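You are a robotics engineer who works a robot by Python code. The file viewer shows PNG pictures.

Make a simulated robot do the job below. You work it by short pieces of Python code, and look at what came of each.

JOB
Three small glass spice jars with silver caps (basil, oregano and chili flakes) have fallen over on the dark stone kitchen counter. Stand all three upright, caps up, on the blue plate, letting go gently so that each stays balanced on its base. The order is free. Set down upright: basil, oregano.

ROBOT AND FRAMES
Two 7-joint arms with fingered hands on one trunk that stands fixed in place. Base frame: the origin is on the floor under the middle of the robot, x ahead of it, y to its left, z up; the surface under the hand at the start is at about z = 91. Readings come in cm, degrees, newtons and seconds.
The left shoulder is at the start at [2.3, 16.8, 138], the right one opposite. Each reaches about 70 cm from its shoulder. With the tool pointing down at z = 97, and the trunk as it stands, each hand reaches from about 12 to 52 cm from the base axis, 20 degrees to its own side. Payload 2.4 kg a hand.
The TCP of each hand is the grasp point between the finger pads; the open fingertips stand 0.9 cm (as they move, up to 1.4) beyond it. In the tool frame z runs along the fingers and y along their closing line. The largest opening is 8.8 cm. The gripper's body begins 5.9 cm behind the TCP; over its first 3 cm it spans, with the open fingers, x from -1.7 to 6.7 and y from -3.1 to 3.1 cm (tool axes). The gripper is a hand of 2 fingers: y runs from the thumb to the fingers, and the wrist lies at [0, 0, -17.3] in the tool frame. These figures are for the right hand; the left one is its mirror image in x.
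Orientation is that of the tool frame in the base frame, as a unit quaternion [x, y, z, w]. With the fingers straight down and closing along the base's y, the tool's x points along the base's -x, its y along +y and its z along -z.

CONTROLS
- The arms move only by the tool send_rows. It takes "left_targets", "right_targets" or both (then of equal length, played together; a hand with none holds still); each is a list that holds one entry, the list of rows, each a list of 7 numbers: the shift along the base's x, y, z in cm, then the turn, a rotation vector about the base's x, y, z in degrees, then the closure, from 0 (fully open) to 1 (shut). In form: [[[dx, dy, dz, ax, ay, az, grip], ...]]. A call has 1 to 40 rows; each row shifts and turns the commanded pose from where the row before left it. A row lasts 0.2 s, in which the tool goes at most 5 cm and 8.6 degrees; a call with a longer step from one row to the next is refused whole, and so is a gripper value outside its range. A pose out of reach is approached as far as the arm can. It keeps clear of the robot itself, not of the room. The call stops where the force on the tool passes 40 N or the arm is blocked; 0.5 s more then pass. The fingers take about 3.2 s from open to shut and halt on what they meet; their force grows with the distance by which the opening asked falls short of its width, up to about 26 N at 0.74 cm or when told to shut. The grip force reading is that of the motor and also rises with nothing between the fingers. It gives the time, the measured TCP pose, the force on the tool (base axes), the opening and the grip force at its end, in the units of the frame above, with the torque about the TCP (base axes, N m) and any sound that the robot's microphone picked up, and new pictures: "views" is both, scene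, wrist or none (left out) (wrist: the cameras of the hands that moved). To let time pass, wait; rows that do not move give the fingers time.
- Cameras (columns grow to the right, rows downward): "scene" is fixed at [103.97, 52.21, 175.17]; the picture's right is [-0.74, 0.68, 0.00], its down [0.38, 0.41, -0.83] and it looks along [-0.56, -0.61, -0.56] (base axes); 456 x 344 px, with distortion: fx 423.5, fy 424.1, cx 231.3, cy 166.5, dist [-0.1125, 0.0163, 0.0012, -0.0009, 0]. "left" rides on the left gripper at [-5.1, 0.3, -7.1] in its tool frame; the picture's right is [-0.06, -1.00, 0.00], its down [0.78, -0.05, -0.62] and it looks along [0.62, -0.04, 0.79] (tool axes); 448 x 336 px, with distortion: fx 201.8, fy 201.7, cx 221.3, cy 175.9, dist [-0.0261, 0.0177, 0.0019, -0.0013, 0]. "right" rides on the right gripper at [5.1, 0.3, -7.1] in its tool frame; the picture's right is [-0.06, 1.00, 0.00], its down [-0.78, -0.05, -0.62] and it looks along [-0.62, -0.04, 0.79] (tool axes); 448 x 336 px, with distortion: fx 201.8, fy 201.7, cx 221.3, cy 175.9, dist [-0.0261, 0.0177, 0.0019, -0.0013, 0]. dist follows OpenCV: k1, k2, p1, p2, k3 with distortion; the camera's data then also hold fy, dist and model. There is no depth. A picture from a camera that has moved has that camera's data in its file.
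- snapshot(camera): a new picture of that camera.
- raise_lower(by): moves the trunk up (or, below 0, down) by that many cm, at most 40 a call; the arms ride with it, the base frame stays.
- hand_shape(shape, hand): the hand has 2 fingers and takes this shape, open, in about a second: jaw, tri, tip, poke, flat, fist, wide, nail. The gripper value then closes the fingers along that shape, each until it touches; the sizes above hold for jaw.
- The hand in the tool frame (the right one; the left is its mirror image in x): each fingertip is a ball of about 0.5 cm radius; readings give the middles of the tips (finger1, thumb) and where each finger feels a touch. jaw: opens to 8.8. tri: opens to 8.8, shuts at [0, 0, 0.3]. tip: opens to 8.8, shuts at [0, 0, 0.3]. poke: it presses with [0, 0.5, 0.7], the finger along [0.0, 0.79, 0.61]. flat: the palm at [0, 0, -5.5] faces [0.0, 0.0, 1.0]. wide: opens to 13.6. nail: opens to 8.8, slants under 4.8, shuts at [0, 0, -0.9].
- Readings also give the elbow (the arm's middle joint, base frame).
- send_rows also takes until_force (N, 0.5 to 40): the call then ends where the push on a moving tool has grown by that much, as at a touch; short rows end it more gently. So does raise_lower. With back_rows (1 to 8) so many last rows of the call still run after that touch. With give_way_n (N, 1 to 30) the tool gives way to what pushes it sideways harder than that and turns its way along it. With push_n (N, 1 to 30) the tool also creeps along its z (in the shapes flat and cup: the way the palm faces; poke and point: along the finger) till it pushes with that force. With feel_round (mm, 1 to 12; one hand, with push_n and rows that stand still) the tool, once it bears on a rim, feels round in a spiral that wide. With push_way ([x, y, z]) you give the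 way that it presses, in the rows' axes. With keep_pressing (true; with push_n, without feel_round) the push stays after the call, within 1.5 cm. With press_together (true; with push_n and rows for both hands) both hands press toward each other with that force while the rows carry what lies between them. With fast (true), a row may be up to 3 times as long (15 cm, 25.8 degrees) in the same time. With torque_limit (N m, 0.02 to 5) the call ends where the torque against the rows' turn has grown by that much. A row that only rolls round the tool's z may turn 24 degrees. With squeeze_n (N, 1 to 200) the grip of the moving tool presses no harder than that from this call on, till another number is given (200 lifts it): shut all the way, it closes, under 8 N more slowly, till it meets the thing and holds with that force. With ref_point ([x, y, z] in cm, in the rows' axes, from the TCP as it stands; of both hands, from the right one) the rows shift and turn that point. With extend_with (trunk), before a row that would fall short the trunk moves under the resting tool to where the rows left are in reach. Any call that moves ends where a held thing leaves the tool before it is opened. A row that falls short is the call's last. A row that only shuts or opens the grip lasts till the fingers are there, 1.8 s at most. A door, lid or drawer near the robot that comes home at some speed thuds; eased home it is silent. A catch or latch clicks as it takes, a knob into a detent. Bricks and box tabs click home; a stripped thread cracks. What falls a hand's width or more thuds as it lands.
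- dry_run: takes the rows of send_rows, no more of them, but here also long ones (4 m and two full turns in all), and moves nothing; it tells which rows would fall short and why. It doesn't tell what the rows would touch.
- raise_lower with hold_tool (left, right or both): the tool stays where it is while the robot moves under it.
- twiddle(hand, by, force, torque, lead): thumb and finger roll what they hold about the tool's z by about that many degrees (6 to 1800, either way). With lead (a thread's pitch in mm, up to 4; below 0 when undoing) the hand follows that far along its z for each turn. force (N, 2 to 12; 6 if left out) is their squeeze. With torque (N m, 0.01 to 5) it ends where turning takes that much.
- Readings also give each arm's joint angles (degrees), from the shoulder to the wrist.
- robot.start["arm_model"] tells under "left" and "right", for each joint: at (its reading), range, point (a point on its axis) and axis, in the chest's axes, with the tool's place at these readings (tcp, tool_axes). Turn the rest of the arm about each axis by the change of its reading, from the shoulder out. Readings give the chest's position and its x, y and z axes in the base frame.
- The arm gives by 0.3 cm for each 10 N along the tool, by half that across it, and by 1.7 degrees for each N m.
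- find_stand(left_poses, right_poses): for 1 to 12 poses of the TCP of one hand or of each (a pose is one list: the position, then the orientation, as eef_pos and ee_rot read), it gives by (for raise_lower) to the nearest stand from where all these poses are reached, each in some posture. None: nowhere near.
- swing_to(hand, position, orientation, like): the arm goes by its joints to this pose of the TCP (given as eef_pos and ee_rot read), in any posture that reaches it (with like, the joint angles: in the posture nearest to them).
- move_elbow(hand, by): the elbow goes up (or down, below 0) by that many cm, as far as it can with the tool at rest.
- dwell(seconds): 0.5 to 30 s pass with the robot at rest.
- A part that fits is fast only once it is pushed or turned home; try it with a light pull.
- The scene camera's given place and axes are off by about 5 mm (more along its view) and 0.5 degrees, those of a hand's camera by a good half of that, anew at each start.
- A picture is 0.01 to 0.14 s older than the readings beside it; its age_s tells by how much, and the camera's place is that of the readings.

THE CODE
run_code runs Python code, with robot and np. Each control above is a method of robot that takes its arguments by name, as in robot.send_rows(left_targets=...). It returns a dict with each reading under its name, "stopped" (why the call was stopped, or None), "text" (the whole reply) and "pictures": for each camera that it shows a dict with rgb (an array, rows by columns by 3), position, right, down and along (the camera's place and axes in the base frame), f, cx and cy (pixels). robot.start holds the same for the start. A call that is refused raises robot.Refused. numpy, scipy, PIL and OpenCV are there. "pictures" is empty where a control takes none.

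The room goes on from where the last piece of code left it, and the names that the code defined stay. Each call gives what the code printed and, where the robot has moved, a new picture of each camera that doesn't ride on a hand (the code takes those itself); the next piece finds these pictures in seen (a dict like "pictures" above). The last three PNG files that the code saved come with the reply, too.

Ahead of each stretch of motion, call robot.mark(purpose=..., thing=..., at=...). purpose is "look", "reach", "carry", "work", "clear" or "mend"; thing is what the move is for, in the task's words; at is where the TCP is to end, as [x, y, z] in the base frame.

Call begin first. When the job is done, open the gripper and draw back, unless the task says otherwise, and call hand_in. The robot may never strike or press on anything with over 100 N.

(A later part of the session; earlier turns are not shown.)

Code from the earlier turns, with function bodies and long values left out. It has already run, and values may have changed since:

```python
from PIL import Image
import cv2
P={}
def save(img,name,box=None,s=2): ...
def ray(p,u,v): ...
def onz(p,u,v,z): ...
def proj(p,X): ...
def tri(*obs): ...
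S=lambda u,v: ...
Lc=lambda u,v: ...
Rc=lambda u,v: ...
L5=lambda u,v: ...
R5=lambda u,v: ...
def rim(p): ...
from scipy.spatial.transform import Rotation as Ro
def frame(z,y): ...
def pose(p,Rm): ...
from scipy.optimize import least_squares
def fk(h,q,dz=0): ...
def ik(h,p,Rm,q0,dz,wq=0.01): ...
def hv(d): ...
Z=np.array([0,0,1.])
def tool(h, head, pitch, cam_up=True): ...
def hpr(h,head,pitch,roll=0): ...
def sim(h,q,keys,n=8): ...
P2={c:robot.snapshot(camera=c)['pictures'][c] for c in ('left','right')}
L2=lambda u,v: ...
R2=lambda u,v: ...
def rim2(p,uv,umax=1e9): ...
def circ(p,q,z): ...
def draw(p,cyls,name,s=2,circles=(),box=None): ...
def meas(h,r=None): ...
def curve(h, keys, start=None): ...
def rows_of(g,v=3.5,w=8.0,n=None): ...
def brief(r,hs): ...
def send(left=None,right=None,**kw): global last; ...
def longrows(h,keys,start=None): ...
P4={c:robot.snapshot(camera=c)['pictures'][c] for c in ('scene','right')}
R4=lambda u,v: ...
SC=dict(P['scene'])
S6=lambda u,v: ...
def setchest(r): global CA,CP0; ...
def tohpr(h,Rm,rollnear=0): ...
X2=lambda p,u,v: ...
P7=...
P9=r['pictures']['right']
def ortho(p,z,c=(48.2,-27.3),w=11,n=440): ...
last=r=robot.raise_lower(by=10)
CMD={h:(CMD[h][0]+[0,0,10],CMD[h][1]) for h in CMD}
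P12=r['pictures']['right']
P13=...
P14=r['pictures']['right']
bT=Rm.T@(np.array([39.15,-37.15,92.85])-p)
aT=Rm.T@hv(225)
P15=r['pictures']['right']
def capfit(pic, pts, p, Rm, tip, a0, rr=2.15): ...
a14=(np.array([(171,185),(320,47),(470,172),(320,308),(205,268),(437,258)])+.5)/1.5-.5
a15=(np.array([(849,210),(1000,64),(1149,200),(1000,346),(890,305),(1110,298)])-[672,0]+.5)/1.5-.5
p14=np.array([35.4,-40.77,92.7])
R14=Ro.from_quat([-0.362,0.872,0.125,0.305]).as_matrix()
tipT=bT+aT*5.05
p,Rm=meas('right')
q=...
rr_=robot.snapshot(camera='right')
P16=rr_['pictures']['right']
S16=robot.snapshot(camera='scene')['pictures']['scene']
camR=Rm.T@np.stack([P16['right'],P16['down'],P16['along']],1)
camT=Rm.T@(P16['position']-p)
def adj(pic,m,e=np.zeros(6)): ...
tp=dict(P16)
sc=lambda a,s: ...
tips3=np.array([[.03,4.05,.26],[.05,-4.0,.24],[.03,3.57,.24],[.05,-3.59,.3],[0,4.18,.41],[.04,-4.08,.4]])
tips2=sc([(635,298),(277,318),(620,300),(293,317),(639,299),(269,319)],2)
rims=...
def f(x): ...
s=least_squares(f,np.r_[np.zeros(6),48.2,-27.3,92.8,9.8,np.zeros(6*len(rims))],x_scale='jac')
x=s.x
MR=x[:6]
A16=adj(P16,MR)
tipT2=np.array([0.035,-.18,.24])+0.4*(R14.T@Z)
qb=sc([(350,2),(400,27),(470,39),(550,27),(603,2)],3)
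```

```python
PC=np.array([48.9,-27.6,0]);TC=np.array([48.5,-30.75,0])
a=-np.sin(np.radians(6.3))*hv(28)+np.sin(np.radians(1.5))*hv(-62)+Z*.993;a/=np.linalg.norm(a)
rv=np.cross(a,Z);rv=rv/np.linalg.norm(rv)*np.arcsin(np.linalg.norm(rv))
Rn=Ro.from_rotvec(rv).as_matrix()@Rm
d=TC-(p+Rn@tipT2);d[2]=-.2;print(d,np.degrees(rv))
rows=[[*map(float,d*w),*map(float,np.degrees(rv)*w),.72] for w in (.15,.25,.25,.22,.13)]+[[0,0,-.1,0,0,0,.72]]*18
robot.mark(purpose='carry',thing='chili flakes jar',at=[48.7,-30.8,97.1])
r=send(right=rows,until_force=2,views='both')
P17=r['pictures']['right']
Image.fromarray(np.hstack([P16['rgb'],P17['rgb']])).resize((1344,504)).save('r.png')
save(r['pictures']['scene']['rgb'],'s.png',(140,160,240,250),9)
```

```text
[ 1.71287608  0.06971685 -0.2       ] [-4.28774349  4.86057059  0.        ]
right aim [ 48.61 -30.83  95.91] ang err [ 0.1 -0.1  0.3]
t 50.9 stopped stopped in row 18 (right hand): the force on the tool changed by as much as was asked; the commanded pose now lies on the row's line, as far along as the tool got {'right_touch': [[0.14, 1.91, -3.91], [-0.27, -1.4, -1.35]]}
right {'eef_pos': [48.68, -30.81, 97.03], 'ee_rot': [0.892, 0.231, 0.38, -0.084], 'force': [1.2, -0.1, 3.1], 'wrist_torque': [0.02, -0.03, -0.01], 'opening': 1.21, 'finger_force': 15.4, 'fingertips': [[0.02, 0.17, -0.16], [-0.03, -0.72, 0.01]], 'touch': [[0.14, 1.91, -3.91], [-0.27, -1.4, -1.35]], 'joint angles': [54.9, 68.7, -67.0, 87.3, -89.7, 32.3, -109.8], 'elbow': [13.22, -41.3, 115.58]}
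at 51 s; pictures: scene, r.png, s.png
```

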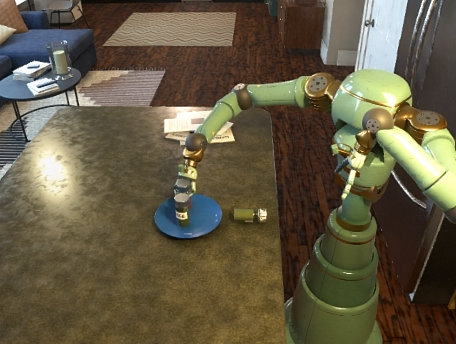

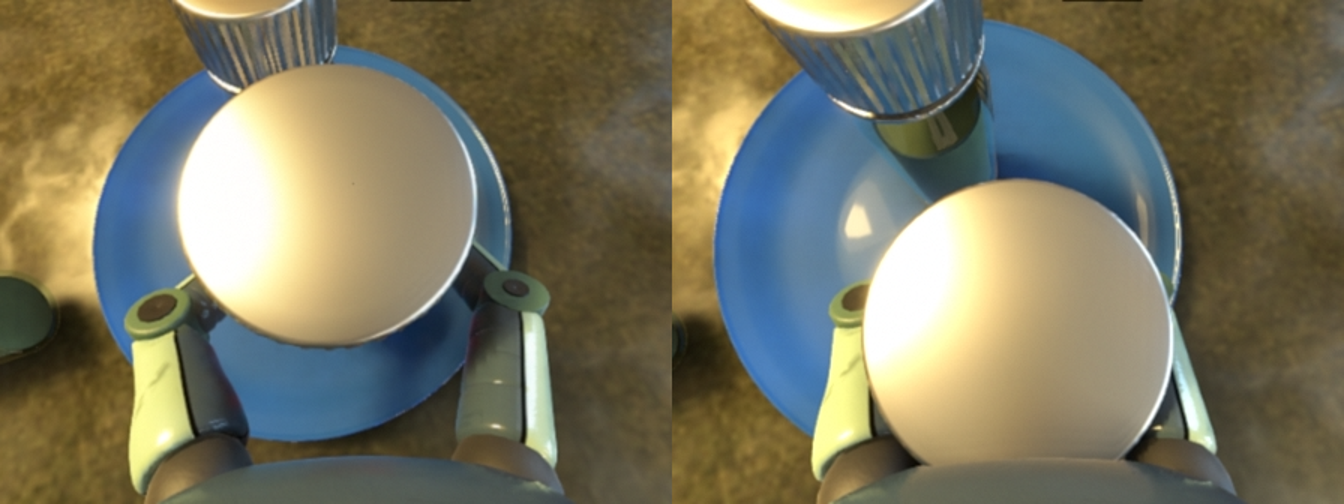

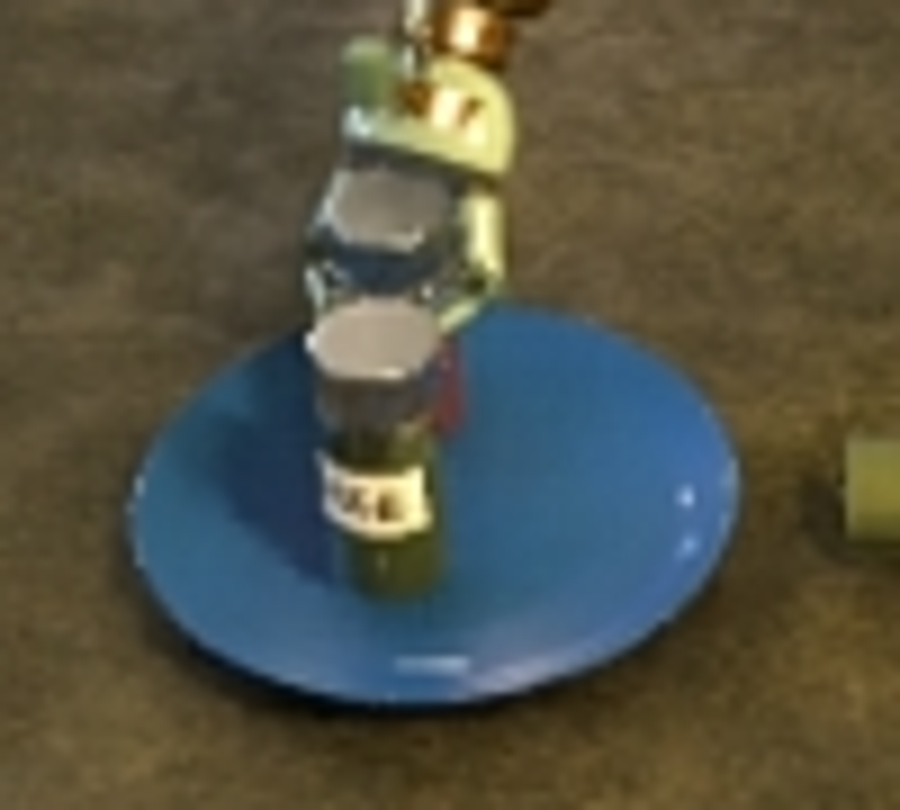

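```python
print(r['text'])
P18=robot.snapshot(camera='right')['pictures']['right'];A18=adj(P18,MR)
ims=[robot.snapshot(camera='scene')['pictures']['scene']['rgb'] for _ in range(4)]
S18=dict(SC);S18['rgb']=np.mean(ims,0).astype(np.uint8)
PL=robot.snapshot(camera='left')['pictures']['left']
save(P18['rgb'],'r.png',s=3)
save(np.clip(255*(S18['rgb']/255.)**.7,0,255).astype(np.uint8),'s.png',(160,165,220,235),14)
p,Rm=meas('right')
print([ (p+Rm@t).round(2) for t in last['right_touch']+last['right_fingertips']])
q=sc(np.array([(863,340),(905,232),(1010,179),(1120,222),(1173,330),(1145,425),(893,432)])-[672,0],1.5)
for tilt in (-10,-5,0,5,10,15):
    a=-np.sin(np.radians(tilt))*hv(28)+Z*np.cos(np.radians(tilt))
    def f(c):
        e=[]
        for u,v in q:
            o,d=ray(A18,u,v);X=o+d*((c-o)@a)/(d@a);e.append(np.linalg.norm(X-c)-2.15)
        return e
    s=least_squares(f,[46.5,-32,101.5]);print(tilt,s.x.round(2),np.std(s.fun).round(3),[np.linalg.norm(np.cross(p+Rm@t-s.x,a)).round(2) for t in last['right_touch']+last['right_fingertips']])
```

```text
clock: 50.9
left_eef_pos: [30.91, 10.21, 116.08]
left_ee_rot: [0.376, 0.91, -0.067, 0.16]
left_force: [0.5, 0.4, -0.1]
left_wrist_torque: [0.02, -0.01, -0.01]
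left_opening: 8.79
left_finger_force: 0.0
left_shape: jaw
left_fingertips: [[-0.05, 4.89, 0.29], [0.0, -4.96, 0.34]]
left_joint angles: [81.7, 49.2, -49.8, 133.5, -85.4, 102.1, -53.4]
left_elbow: [22.54, 35.99, 120.05]
right_eef_pos: [48.68, -30.81, 97.03]
right_ee_rot: [0.892, 0.231, 0.38, -0.084]
right_force: [1.2, -0.1, 3.1]
right_wrist_torque: [0.02, -0.03, -0.01]
right_opening: 1.21
right_finger_force: 15.4
right_shape: jaw
right_fingertips: [[0.02, 0.17, -0.16], [-0.03, -0.72, 0.01]]
right_touch: [[0.14, 1.91, -3.91], [-0.27, -1.4, -1.35]]
right_joint angles: [54.9, 68.7, -67.0, 87.3, -89.7, 32.3, -109.8]
right_elbow: [13.22, -41.3, 115.58]
right joints allow a turn about the tool's z of: [280.0, -60.0]
trunk travel left (down, up): [-44.9, 40.1]
chest position: [1.55, 0.02, 122.14]
chest axes: [[0.9989, 0.0001, -0.0478], [-0.0001, 1.0, 0.0003], [0.0478, -0.0003, 0.9989]]
stopped in row 18 (right hand): the force on the tool changed by as much as was asked; the commanded pose now lies on the row's line, as far along as the tool got
[array([ 47.18, -33.71,  99.91]), array([ 46.99, -30.11,  97.74]), array([ 48.67, -31.  ,  97.16]), array([ 48.33, -30.18,  96.98])]
-10 [ 47.01 -31.7  101.21] 0.022 [np.float64(1.93), np.float64(1.93), np.float64(2.47), np.float64(2.68)]
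-5 [ 46.92 -31.75 101.21] 0.019 [np.float64(1.94), np.float64(1.81), np.float64(2.24), np.float64(2.44)]
0 [ 46.84 -31.79 101.22] 0.018 [np.float64(1.95), np.float64(1.69), np.float64(1.99), np.float64(2.19)]
5 [ 46.77 -31.83 101.23] 0.019 [np.float64(1.96), np.float64(1.57), np.float64(1.71), np.float64(1.91)]
10 [ 46.7  -31.87 101.25] 0.024 [np.float64(1.97), np.float64(1.48), np.float64(1.41), np.float64(1.62)]
15 [ 46.63 -31.9  101.28] 0.037 [np.float64(1.99), np.float64(1.43), np.float64(1.09), np.float64(1.32)]
at 51 s; pictures: r.png, s.png
```

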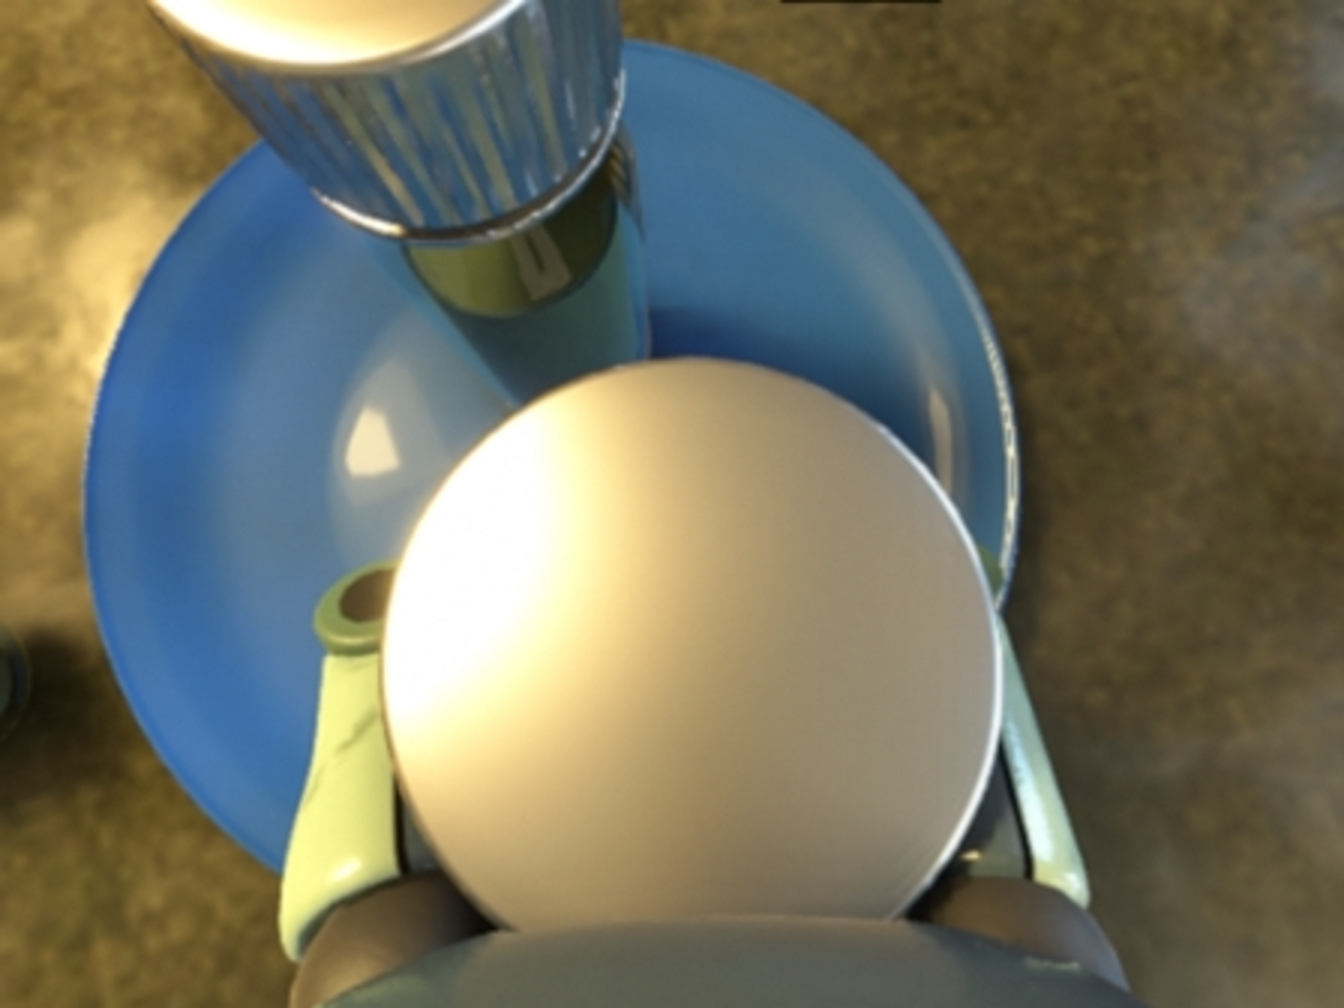

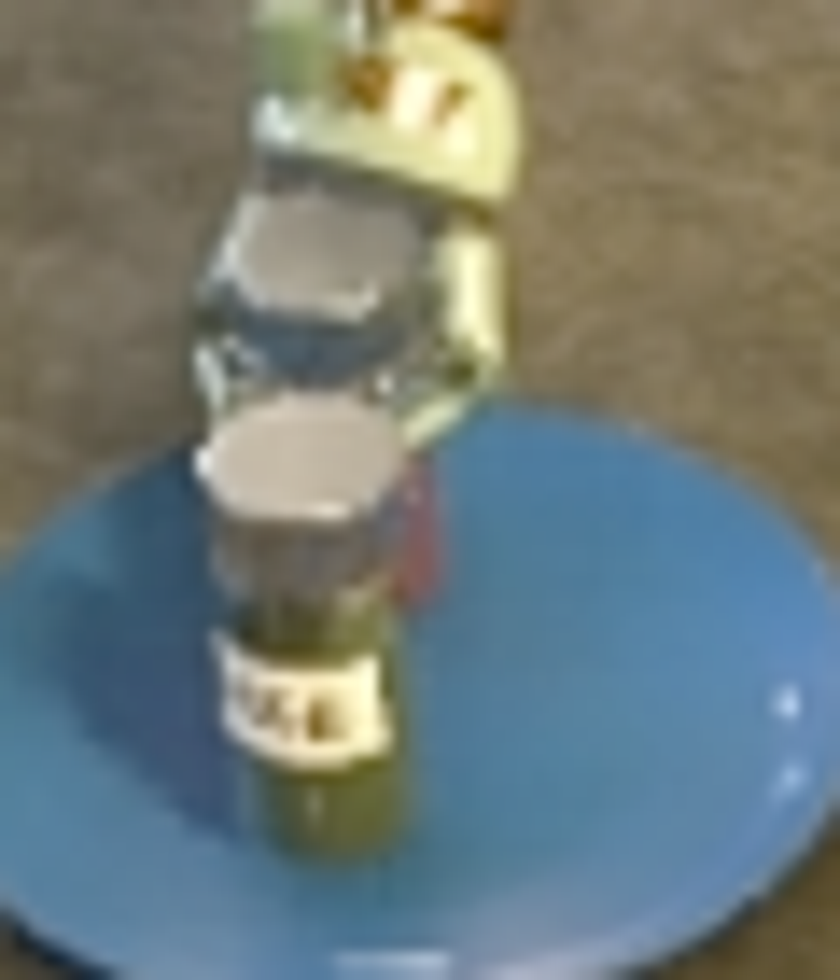

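```python
robot.mark(purpose='mend',thing='chili flakes jar',at=[48.7,-30.8,97.0])
r=send(right=[[0,0,0,0,0,0,g] for g in (.68,.64,.60,.56,.52,.48,.36)],views='none')
P19=robot.snapshot(camera='right')['pictures']['right'];A19=adj(P19,MR)
def scene(n=3):
    o=dict(SC);o['rgb']=np.mean([robot.snapshot(camera='scene')['pictures']['scene']['rgb'] for _ in range(n)],0).astype(np.uint8);return o
gam=lambda im:np.clip(255*(im/255.)**.7,0,255).astype(np.uint8)
S19=scene()
save(P19['rgb'],'r.png',s=3);save(gam(S19['rgb']),'s.png',(160,165,220,235),14)
```

```text
right aim [ 48.68 -30.81  97.03] ang err [-0.2  0.2 -0.1]
t 54.1 stopped None {}
right {'eef_pos': [48.71, -30.83, 97.03], 'ee_rot': [0.893, 0.231, 0.378, -0.083], 'force': [-0.7, -1.1, -0.3], 'mean force': [-0.1, -0.03, 0.59], 'wrist_torque': [-0.05, -0.03, 0.01], 'opening': 5.45, 'finger_force': 0.0, 'fingertips': [[-0.02, 3.36, 0.23], [0.03, -3.27, 0.32]], 'joint angles': [55.1, 68.6, -67.0, 87.3, -89.8, 32.5, -109.6], 'elbow': [13.52, -41.1, 115.27]}
at 54 s; pictures: scene, r.png, s.png
```

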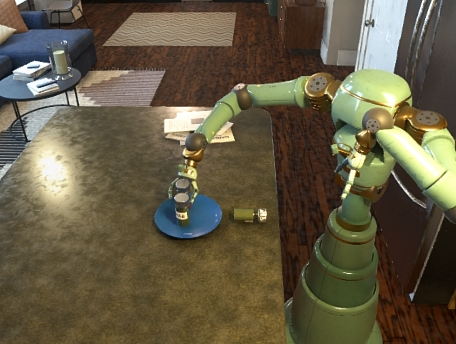

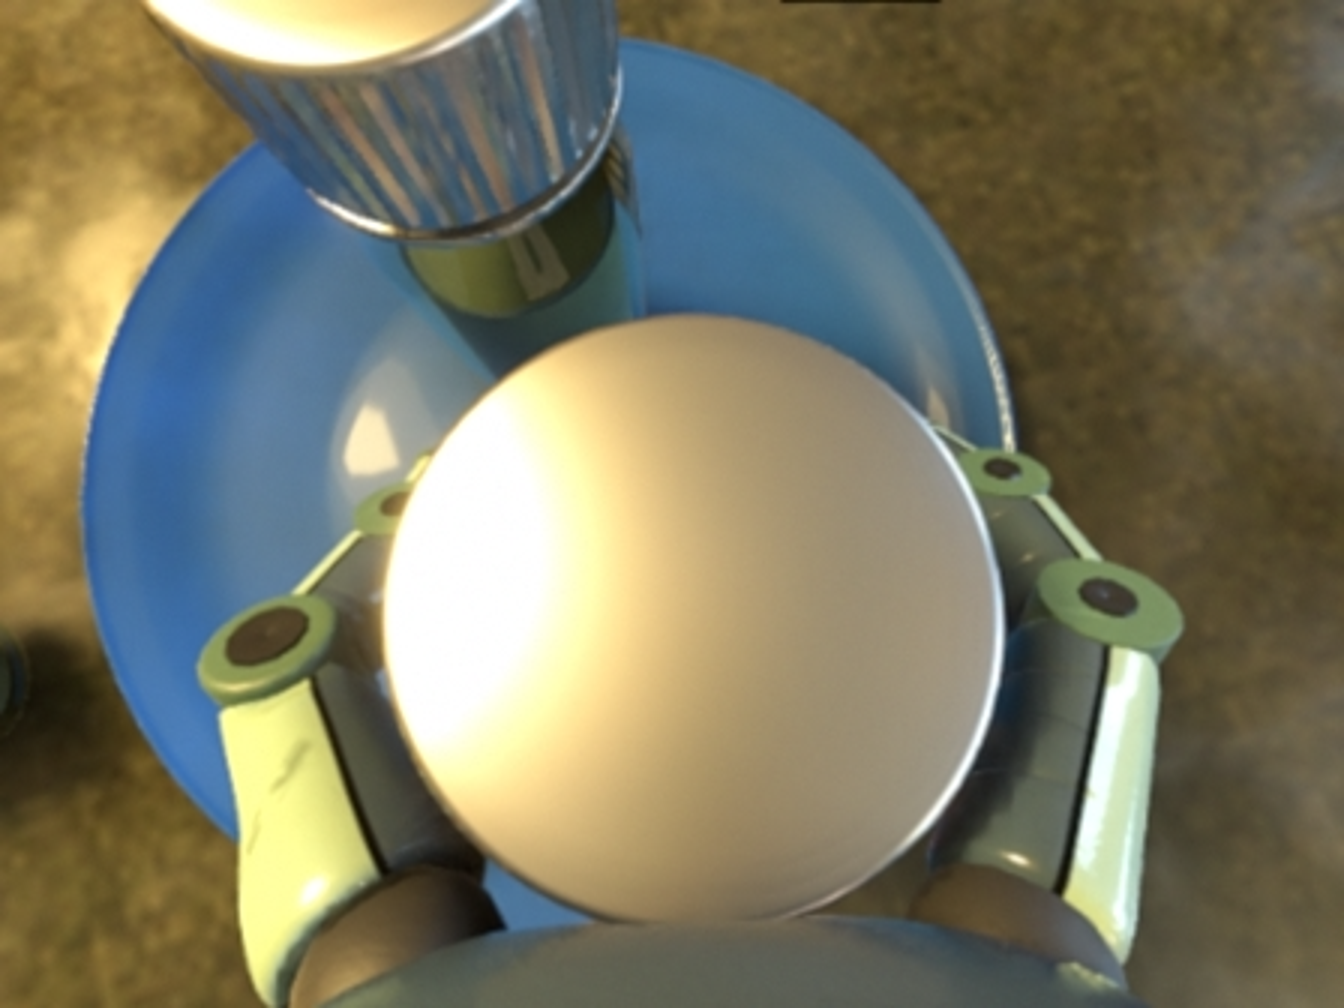

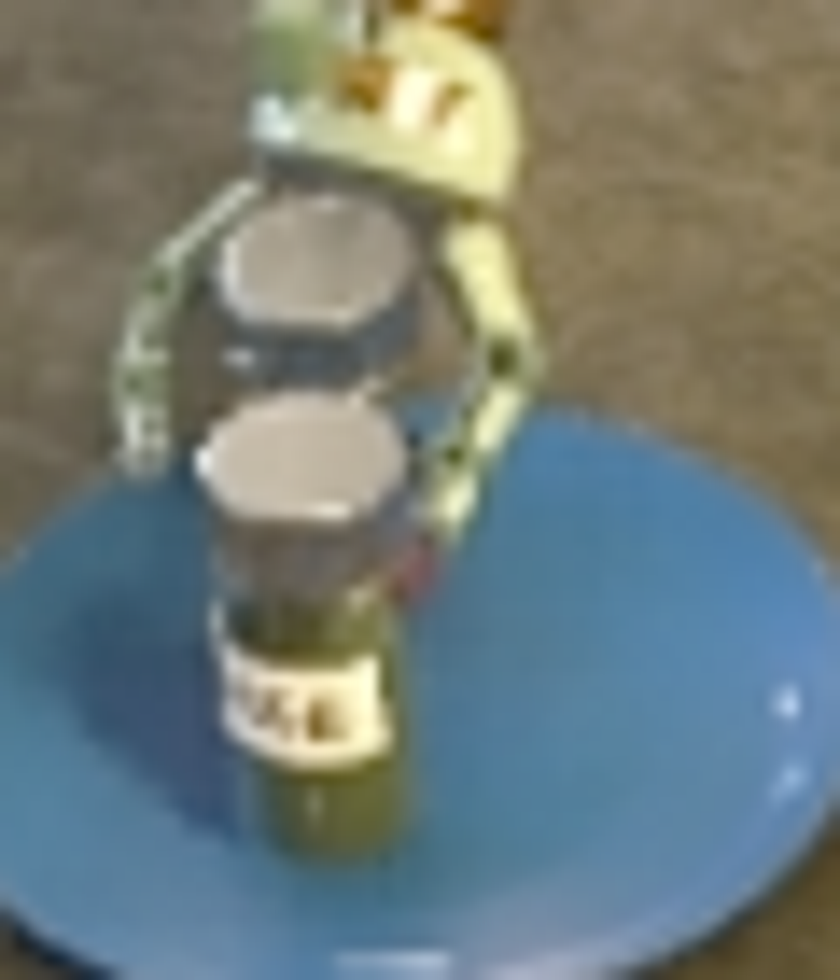

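```python
def capc(pic,q,a):
    def f(c):
        e=[]
        for u,v in q:
            o,d=ray(pic,u,v);X=o+d*((c-o)@a)/(d@a);e.append(np.linalg.norm(X-c)-2.15)
        return e
    s=least_squares(f,pic['position']+4.5*pic['along']);return s.x,np.std(s.fun)
q=sc([(384,630),(470,412),(690,313),(920,410),(1005,620),(925,836),(690,925),(465,838)],3)
for tl,hd in [(0,0),(4,38),(8,38),(8,57),(12,38)]:
    a=np.sin(np.radians(tl))*hv(hd)+Z*np.cos(np.radians(tl));c,e=capc(A19,q,a);print(tl,hd,c.round(2),e.round(3))
aC=np.sin(np.radians(8))*hv(42)+Z*np.cos(np.radians(8));c,_=capc(A19,q,aC)
p,Rm=meas('right');tgt=c-aC*4.7-Rm@[0,0,.25];d=tgt-p;print(tgt,d)
robot.mark(purpose='mend',thing='chili flakes jar',at=[float(x) for x in tgt.round(1)])
rows=[[*map(float,d*w),0,0,0,.36] for w in (.2,.3,.3,.2)]+[[0,0,0,0,0,0,.69]]
r=send(right=rows,views='none',squeeze_n=9)
P20=robot.snapshot(camera='right')['pictures']['right'];A20=adj(P20,MR);S20=scene(2)
save(P20['rgb'],'r.png',s=3);save(gam(S20['rgb']),'s.png',(160,165,220,235),14)
```

```text
0 0 [ 47.04 -31.55 101.3 ] 0.027
4 38 [ 47.1 -31.5 101.3] 0.025
8 38 [ 47.16 -31.45 101.31] 0.021
8 57 [ 47.12 -31.42 101.31] 0.021
12 38 [ 47.22 -31.41 101.32] 0.019
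[ 46.50859332 -31.96509202  96.82771064] [-2.20140668 -1.13509202 -0.20228936]
right aim [ 46.48 -31.95  96.83] ang err [-0.1  0.2 -0.2]
t 56.5 stopped None {'right_touch': [[-0.14, 1.83, 0.21], [-0.1, -1.8, 0.21]]}
right {'eef_pos': [46.52, -31.97, 96.7], 'ee_rot': [0.893, 0.23, 0.378, -0.083], 'force': [0.4, 0.9, -1.3], 'wrist_torque': [0.0, -0.01, 0.02], 'opening': 3.26, 'finger_force': 7.7, 'fingertips': [[0.0, 2.09, 0.28], [0.07, -2.1, 0.35]], 'touch': [[-0.14, 1.83, 0.21], [-0.1, -1.8, 0.21]], 'joint angles': [52.1, 73.3, -66.8, 91.1, -87.3, 29.8, -111.4], 'elbow': [12.02, -41.98, 116.31]}
at 57 s; pictures: scene, r.png, s.png
```

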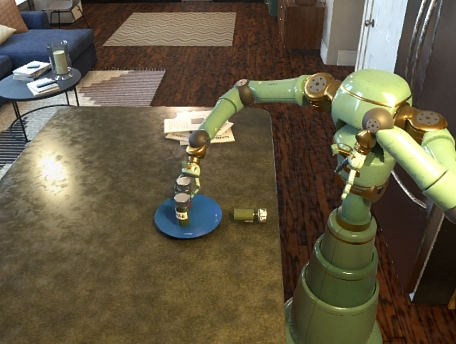

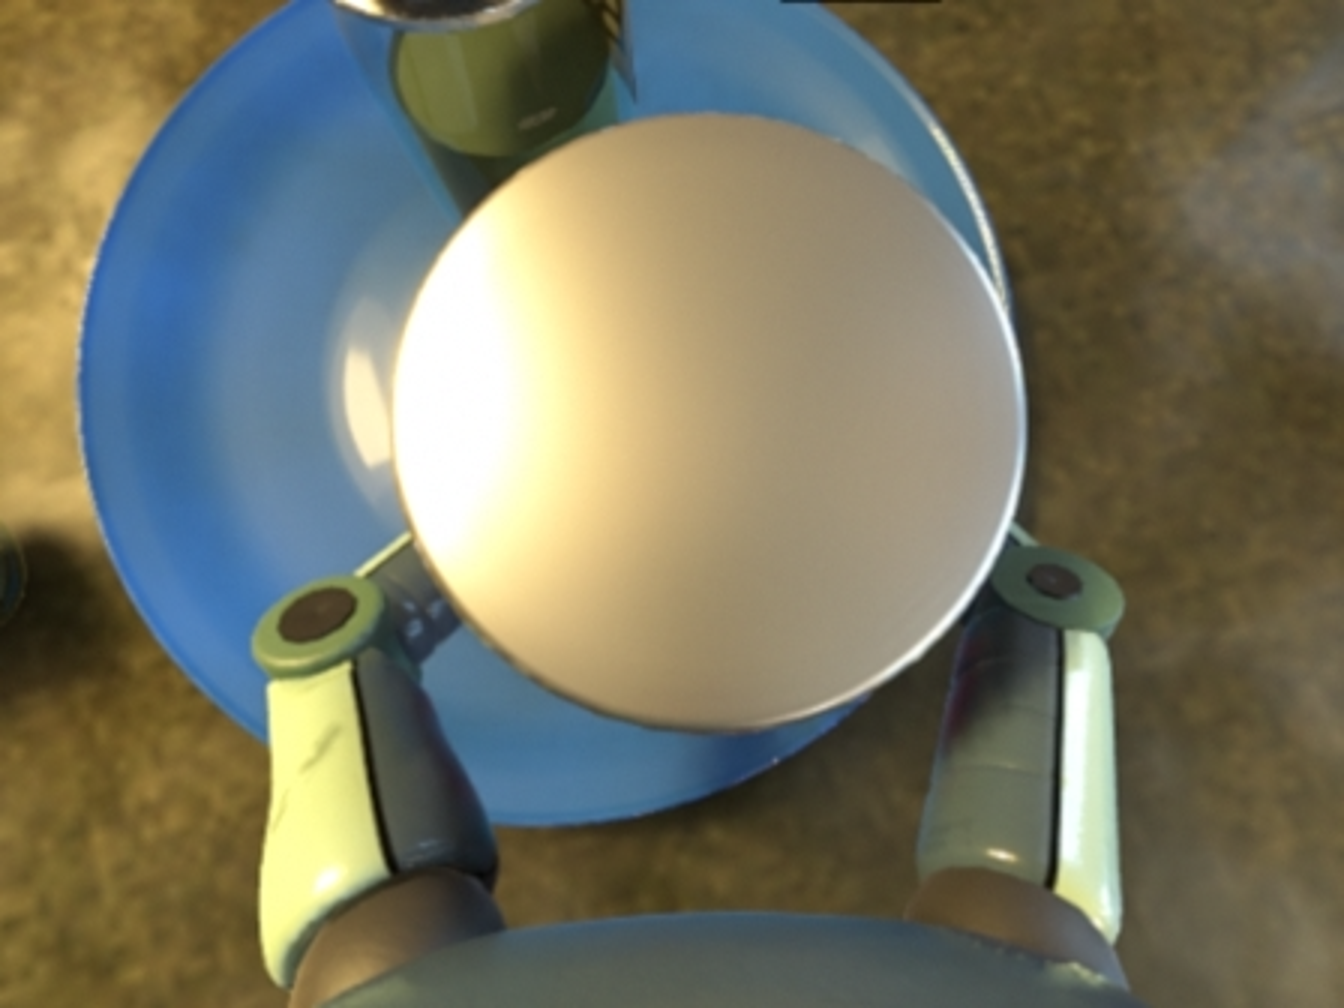

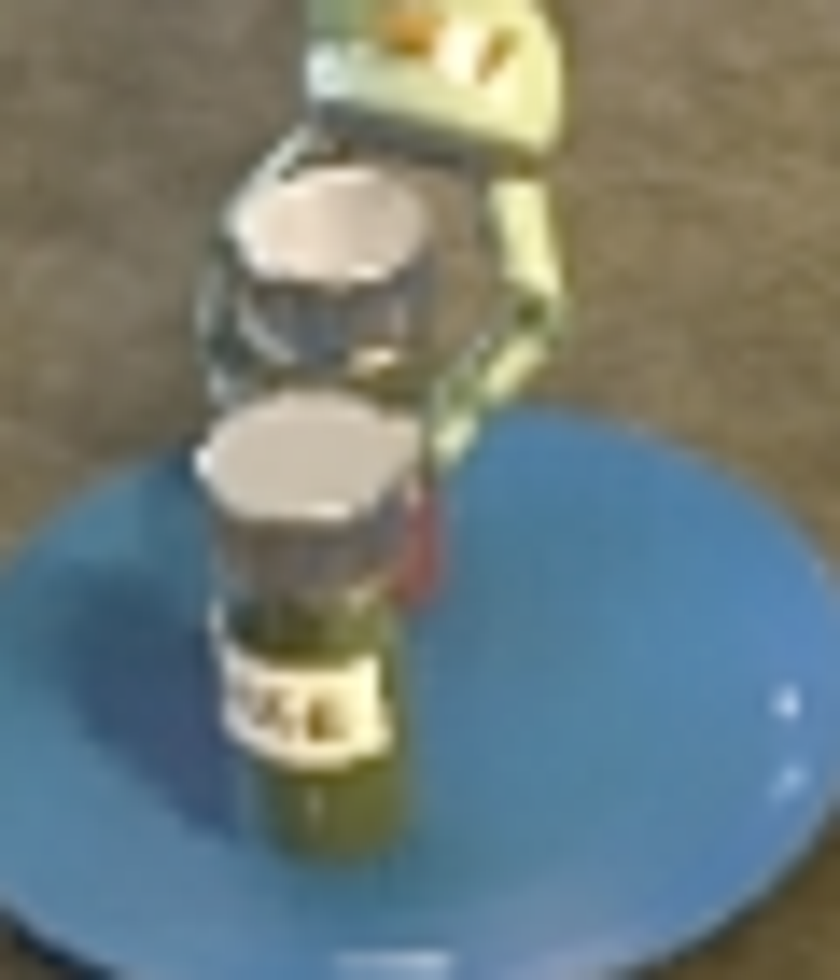

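```python
q=sc([(392,430),(485,196),(710,113),(930,200),(1027,420),(935,644),(720,730),(495,653)],3)
p,Rm=meas('right');tipm=p+Rm@np.mean(last['right_fingertips'],0)
for tl,hd in [(-4,38),(0,0),(4,38)]:
    a=np.sin(np.radians(tl))*hv(hd)+Z*np.cos(np.radians(tl));c,e=capc(A20,q,a);print(tl,hd,c.round(2),e.round(3))
print('tips',tipm.round(2))
S14=lambda u,v:(S20,160+(u+.5)/14-.5,165+(v+.5)/14-.5)
print('basil cap',onz(*S14(303,456),101.3).round(2),'chili cap',onz(*S14(333,226),101.35).round(2))
print('right edges',onz(*S14(408,820),91.9).round(2),onz(*S14(447,575),92.0).round(2))
print('plate',circ(A20,sc([(78,385),(150,140),(310,3),(835,3),(975,200),(560,826),(760,770),(200,680)],3),93.0))
qb=sc([(150,3),(215,47),(335,69),(450,45),(520,3)],3)
X=np.array([onz(A19,u,v,101.3)[:2] for u,v in qb]);print('basil cap',least_squares(lambda c:np.linalg.norm(X-c,axis=1)-2.15,[52,-26]).x.round(2))
```

```text
-4 38 [ 46.18 -32.21 101.13] 0.016
0 0 [ 46.23 -32.16 101.18] 0.013
4 38 [ 46.28 -32.11 101.23] 0.029
tips [ 46.74 -31.85  96.5 ]
basil cap [ 51.45 -26.17 101.3 ] chili cap [ 46.32 -31.95 101.35]
right edges [ 50.52 -24.85  91.9 ] [ 45.03 -30.52  92.  ]
plate (array([ 48.83, -27.49]), np.float64(9.94), np.float64(0.13))
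basil cap [ 51.52 -26.21]
at 57 s; pictures: none, as the robot has not moved
```

```python
robot.mark(purpose='carry',thing='chili flakes jar',at=[48.5,-30.7,96.7])
d=np.array([2.05,1.25])
rows=[[*map(float,d*w),dz,0,0,0,.69] for w,dz in ((0,.25),(.15,.2),(.3,0),(.3,0),(.2,-.05),(.05,-.05))]
r=send(right=rows,views='none')
if r['right_opening']>2.6:
    r=send(right=[[0,0,-.08,0,0,0,.69]]*9,until_force=1.8,views='none')
P21=robot.snapshot(camera='right')['pictures']['right'];A21=adj(P21,MR);S21=scene(1)
Image.fromarray(np.hstack([P20['rgb'],P21['rgb']])).resize((1344,504)).save('r.png');save(gam(S21['rgb']),'s.png',(160,165,220,235),14)
```

```text
right aim [ 48.53 -30.7   97.18] ang err [-0.1  0.1 -0.1]
t 58.1 stopped None {'right_touch': [[-0.15, 1.86, 0.23], [-0.14, -1.71, 0.18]]}
right {'eef_pos': [48.54, -30.69, 96.94], 'ee_rot': [0.892, 0.23, 0.379, -0.083], 'force': [0.5, -1.4, -2.1], 'wrist_torque': [0.03, -0.02, 0.0], 'opening': 3.13, 'finger_force': 9.2, 'fingertips': [[0.0, 2.09, 0.28], [0.01, -1.97, 0.31]], 'touch': [[-0.15, 1.86, 0.23], [-0.14, -1.71, 0.18]], 'joint angles': [54.5, 68.9, -66.6, 87.9, -90.4, 32.4, -109.0], 'elbow': [13.25, -41.17, 115.53]}
right aim [ 48.53 -30.7   96.46] ang err [-0.1  0.1 -0.1]
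t 59.5 stopped stopped in row 4 (right hand): the force on the tool changed by as much as was asked; the commanded pose now lies on the row's line, as far along as the tool got {'right_touch': [[-0.1, 1.94, 0.29], [-0.15, -1.68, 0.24]]}
right {'eef_pos': [48.6, -30.84, 96.8], 'ee_rot': [0.892, 0.23, 0.379, -0.083], 'force': [1.1, -0.3, 0.7], 'wrist_torque': [0.02, -0.05, -0.03], 'opening': 3.13, 'finger_force': 8.7, 'fingertips': [[0.0, 2.09, 0.28], [0.01, -1.97, 0.31]], 'touch': [[-0.1, 1.94, 0.29], [-0.15, -1.68, 0.24]], 'joint angles': [54.4, 68.6, -66.6, 87.5, -90.2, 32.2, -109.4], 'elbow': [13.33, -40.93, 115.28]}
at 59 s; pictures: scene, r.png, s.png
```

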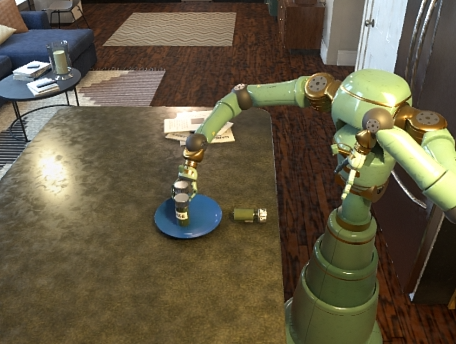

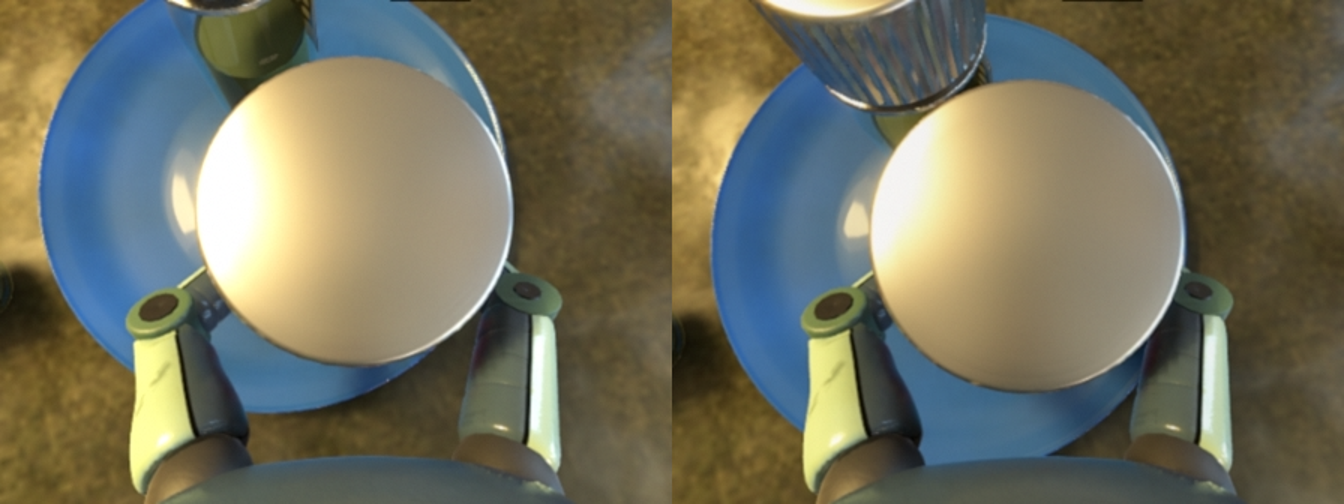

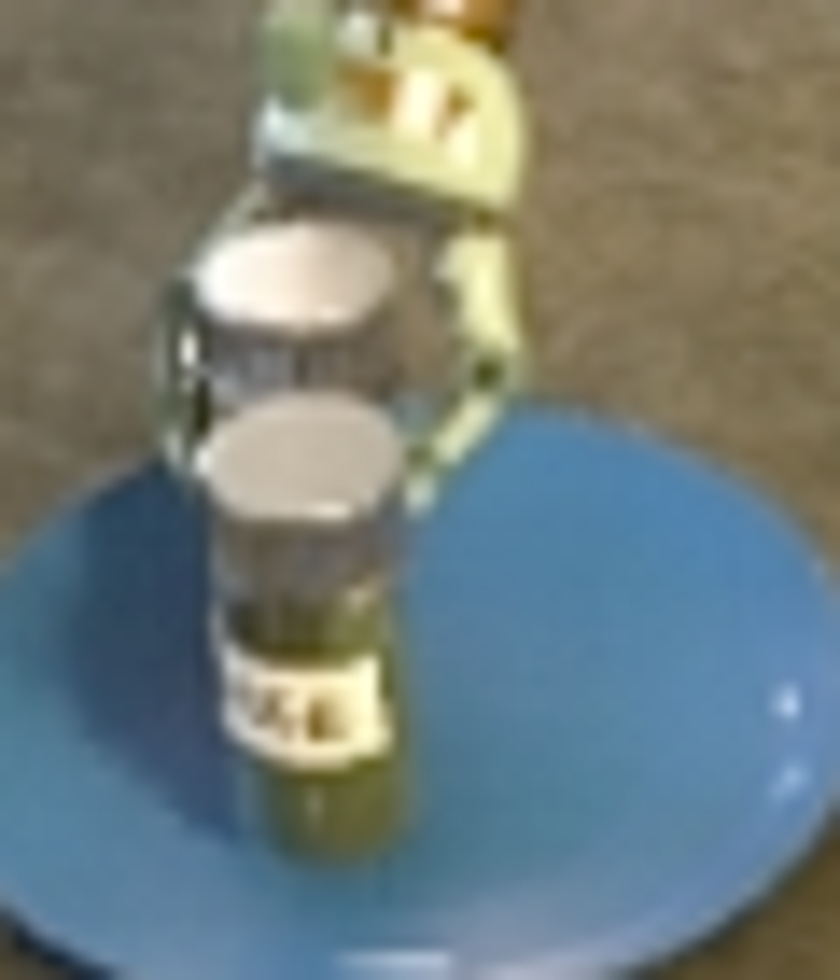

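```python
robot.mark(purpose='clear',thing='chili flakes jar',at=[48.85,-30.7,96.7])
rows=[[.09,.05,-.04,0,0,0,.69]]*3+[[0,0,0,0,0,0,g] for g in (.65,.61,.57,.53,.48,.36)]
r=send(right=rows,views='none')
P22=robot.snapshot(camera='right')['pictures']['right'];A22=adj(P22,MR);S22=scene(1)
save(P22['rgb'],'r.png',s=2);save(gam(S22['rgb']),'s.png',(160,165,220,235),14)
PL=robot.snapshot(camera='left')['pictures']['left']
pl,Rl=meas('left');uv=proj(PL,[pl+Rl@t for t in last['left_fingertips']]);print((uv+.5)*3-.5)
im=cv2.resize(PL['rgb'],None,fx=3,fy=3,interpolation=cv2.INTER_CUBIC)
for u in (uv+.5)*3-.5: cv2.circle(im,tuple(int(x) for x in u),34,(255,0,255),1)
Image.fromarray(im).save('l.png')
```

```text
right aim [ 48.87 -30.69  96.68] ang err [0. 0. 0.]
t 61.9 stopped None {}
right {'eef_pos': [48.9, -30.54, 96.7], 'ee_rot': [0.892, 0.23, 0.379, -0.083], 'force': [0.4, 0.5, 0.2], 'mean force': [0.09, -0.13, 0.23], 'wrist_torque': [-0.05, 0.02, 0.03], 'opening': 5.38, 'finger_force': 0.1, 'fingertips': [[0.02, 3.3, 0.29], [0.05, -3.4, 0.26]], 'joint angles': [54.5, 68.0, -66.6, 87.0, -90.6, 32.3, -109.2], 'elbow': [13.57, -40.59, 115.33]}
[[321.81861053 475.57729945]
 [985.67804557 510.54456683]]
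at 62 s; pictures: scene, r.png, s.png, l.png
```

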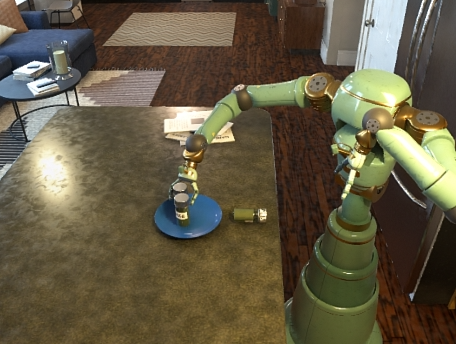

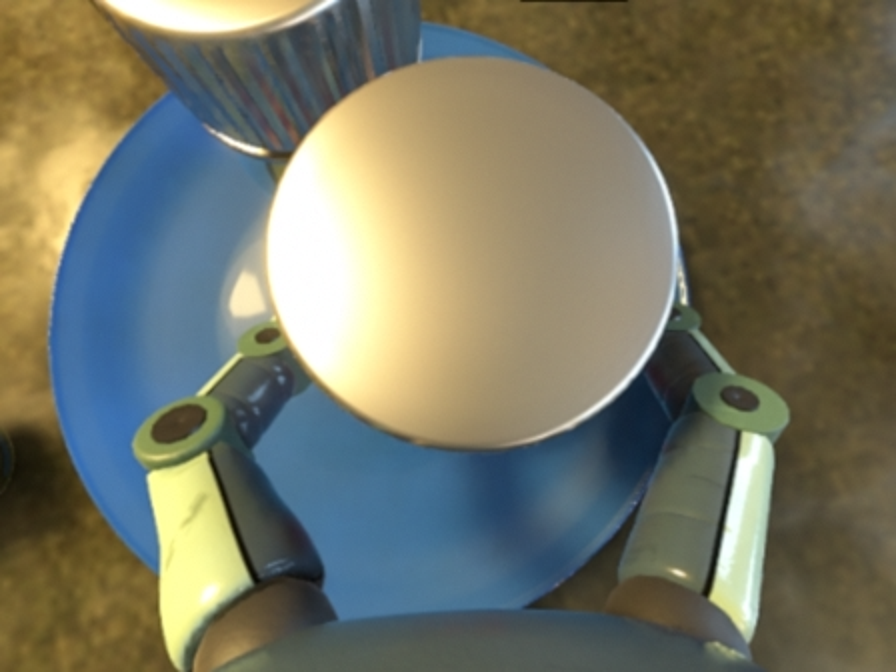

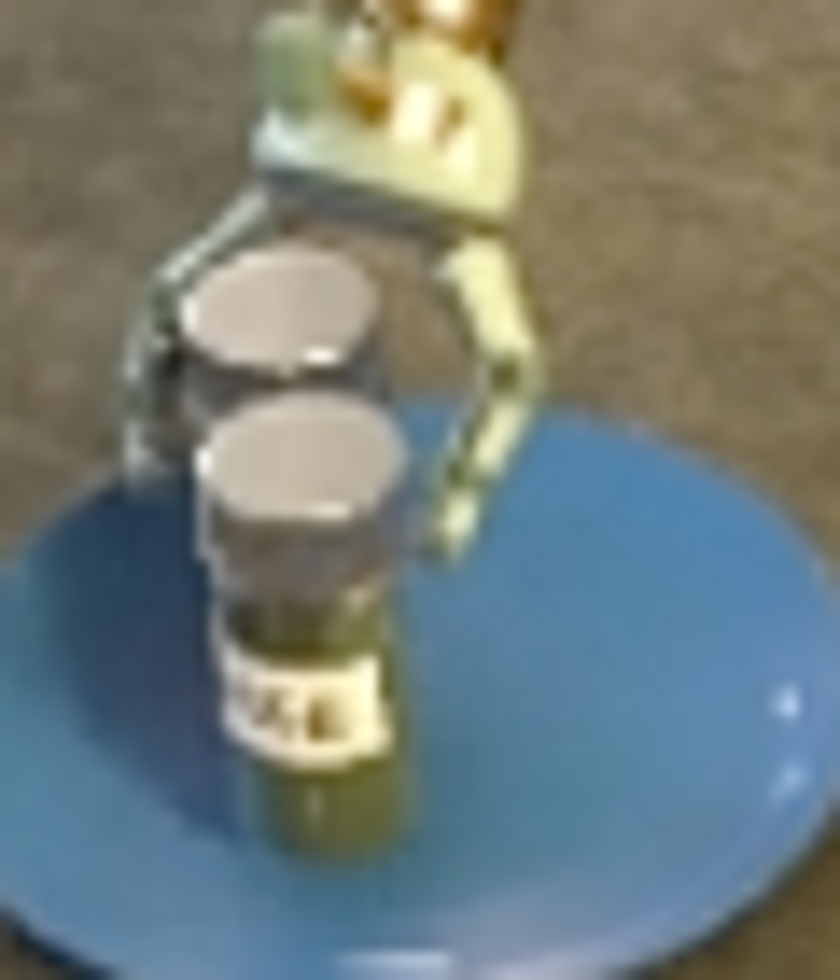

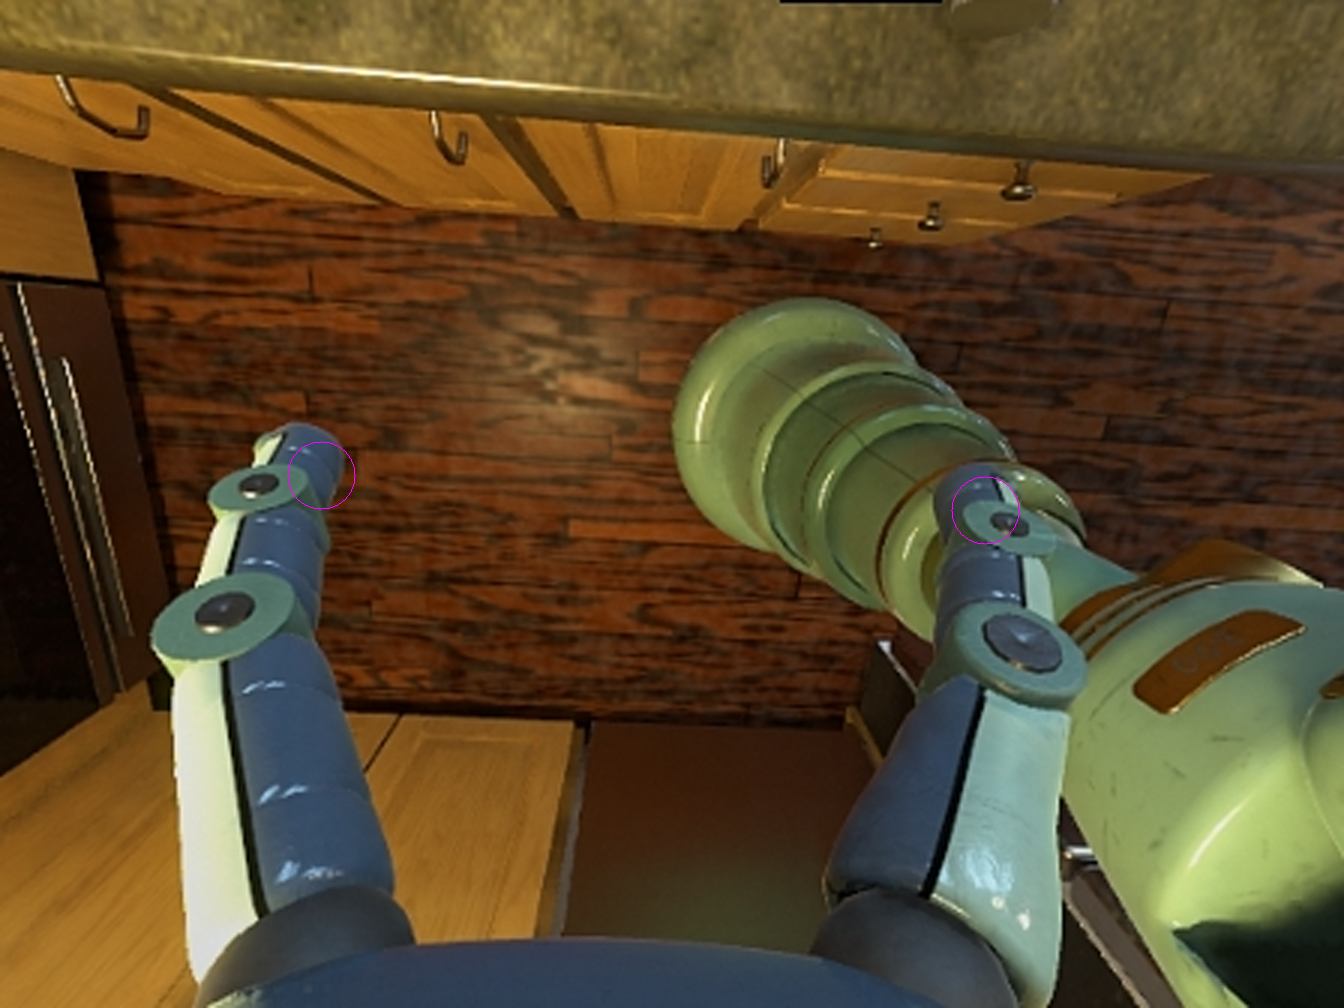

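```python
cC,e=capc(A22,sc([(266,255),(325,112),(475,56),(620,114),(680,255),(620,395),(480,449),(335,400)],2),Z);print('chili',cC.round(2),e)
ML=np.array([.22,.24,0,0,0,0])
for z in (92.9,93.1,93.3):
    A9=adj(P9,MR);print(z,np.linalg.norm(onz(*X2(A9,364,490),z)-onz(*X2(A9,570,480),z)).round(2))
p,Rm=CMD['right'];o=tohpr('right',Rm,0)
kR2=[[*p,*o,.36],[*(p-4.5*hv(28)+[0,0,2.2]),*o,.27],[35,-40,104,35,24,0,.1]]
kL2=[[*CMD['left'][0],-45,70,0,0],[31,-5.5,105.5,-45,56,0,.1],[33.2,-12.8,97.2,-45,50,0,.18]]
gR,gL=curve('right',kR2),curve('left',kL2)
n=max(len(rows_of(gR,v=2)),len(rows_of(gL,v=3.2)));rR,rL=rows_of(gR,v=2,n=n),rows_of(gL,n=n)
t=robot.dry_run(left_targets=[rL],right_targets=[rR])['text'];print(n,t)
ks=[kL2[1],kL2[2],[35.5,-15,93.1,-45,50,0],[36,-15.5,99,-45,50,-10],[39,-18,101,-45,46,-90],[44,-23.5,99,-45,40,-170],[46.4,-25.9,96.6,-45,40,-180]]
t2=robot.dry_run(left_targets=[longrows('left',ks)],right_targets=[longrows('right',[kR2[1]]+[kR2[2]]*6)])['text'];print(t2)
if t.startswith('every') and t2.startswith('every'):
    robot.mark(purpose='reach',thing='oregano jar',at=[35.5,-15.0,93.1])
    r=send(left=rL,right=rR,views='none')
    P23=robot.snapshot(camera='left')['pictures']['left'];A23=adj(P23,ML)
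    P23r=robot.snapshot(camera='right')['pictures']['right']
    draw(A23,[(np.array([32.1,-11.7,93.05])-9.9*hv(135),hv(135),9.9,2.15)],'l.png',3);save(P23r['rgb'],'r.png')
```

```text
chili [ 48.81 -30.74 101.24] 0.01121739866413427
92.9 4.29
93.1 4.19
93.3 4.09
12 every row is in reach
left fingertips at the last pose, as now bent (base frame): [[36.7, -9.2, 97.1], [29.7, -16.2, 97.1]]
right fingertips at the last pose, as now bent (base frame): [[37.0, -42.5, 103.9], [33.2, -37.0, 103.9]]
every row is in reach
left fingertips at the last pose, as now bent (base frame): [[43.0, -29.3, 96.5], [50.0, -22.3, 96.5]]
right fingertips at the last pose, as now bent (base frame): [[37.0, -42.5, 103.9], [33.2, -37.0, 103.9]]
left aim [ 33.2 -12.8  97.2] ang err [ 0.1 -0.  -0. ]
right aim [ 35. -40. 104.] ang err [ 0.   0.1 -0. ]
t 65.6 stopped None {}
left {'eef_pos': [33.12, -12.7, 97.45], 'ee_rot': [0.36, 0.868, -0.13, 0.316], 'force': [0.0, 0.2, 0.2], 'wrist_torque': [-0.02, 0.02, 0.0], 'opening': 7.26, 'finger_force': 0.1, 'fingertips': [[0.0, 4.07, 0.43], [-0.02, -4.21, 0.3]], 'joint angles': [60.0, 13.2, -84.8, 114.9, -152.1, 75.6, -36.3], 'elbow': [26.08, 20.28, 107.69]}
right {'eef_pos': [34.81, -40.03, 103.94], 'ee_rot': [0.8, 0.252, 0.519, -0.164], 'force': [0.8, 0.4, 0.0], 'wrist_torque': [0.01, 0.0, 0.0], 'opening': 7.87, 'finger_force': 0.1, 'fingertips': [[0.04, 4.48, 0.33], [0.01, -4.6, 0.25]], 'joint angles': [120.0, 108.6, -130.5, 97.0, -32.2, 41.7, -172.4], 'elbow': [-2.04, -43.07, 117.17]}
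at 66 s; pictures: scene, l.png, r.png
```

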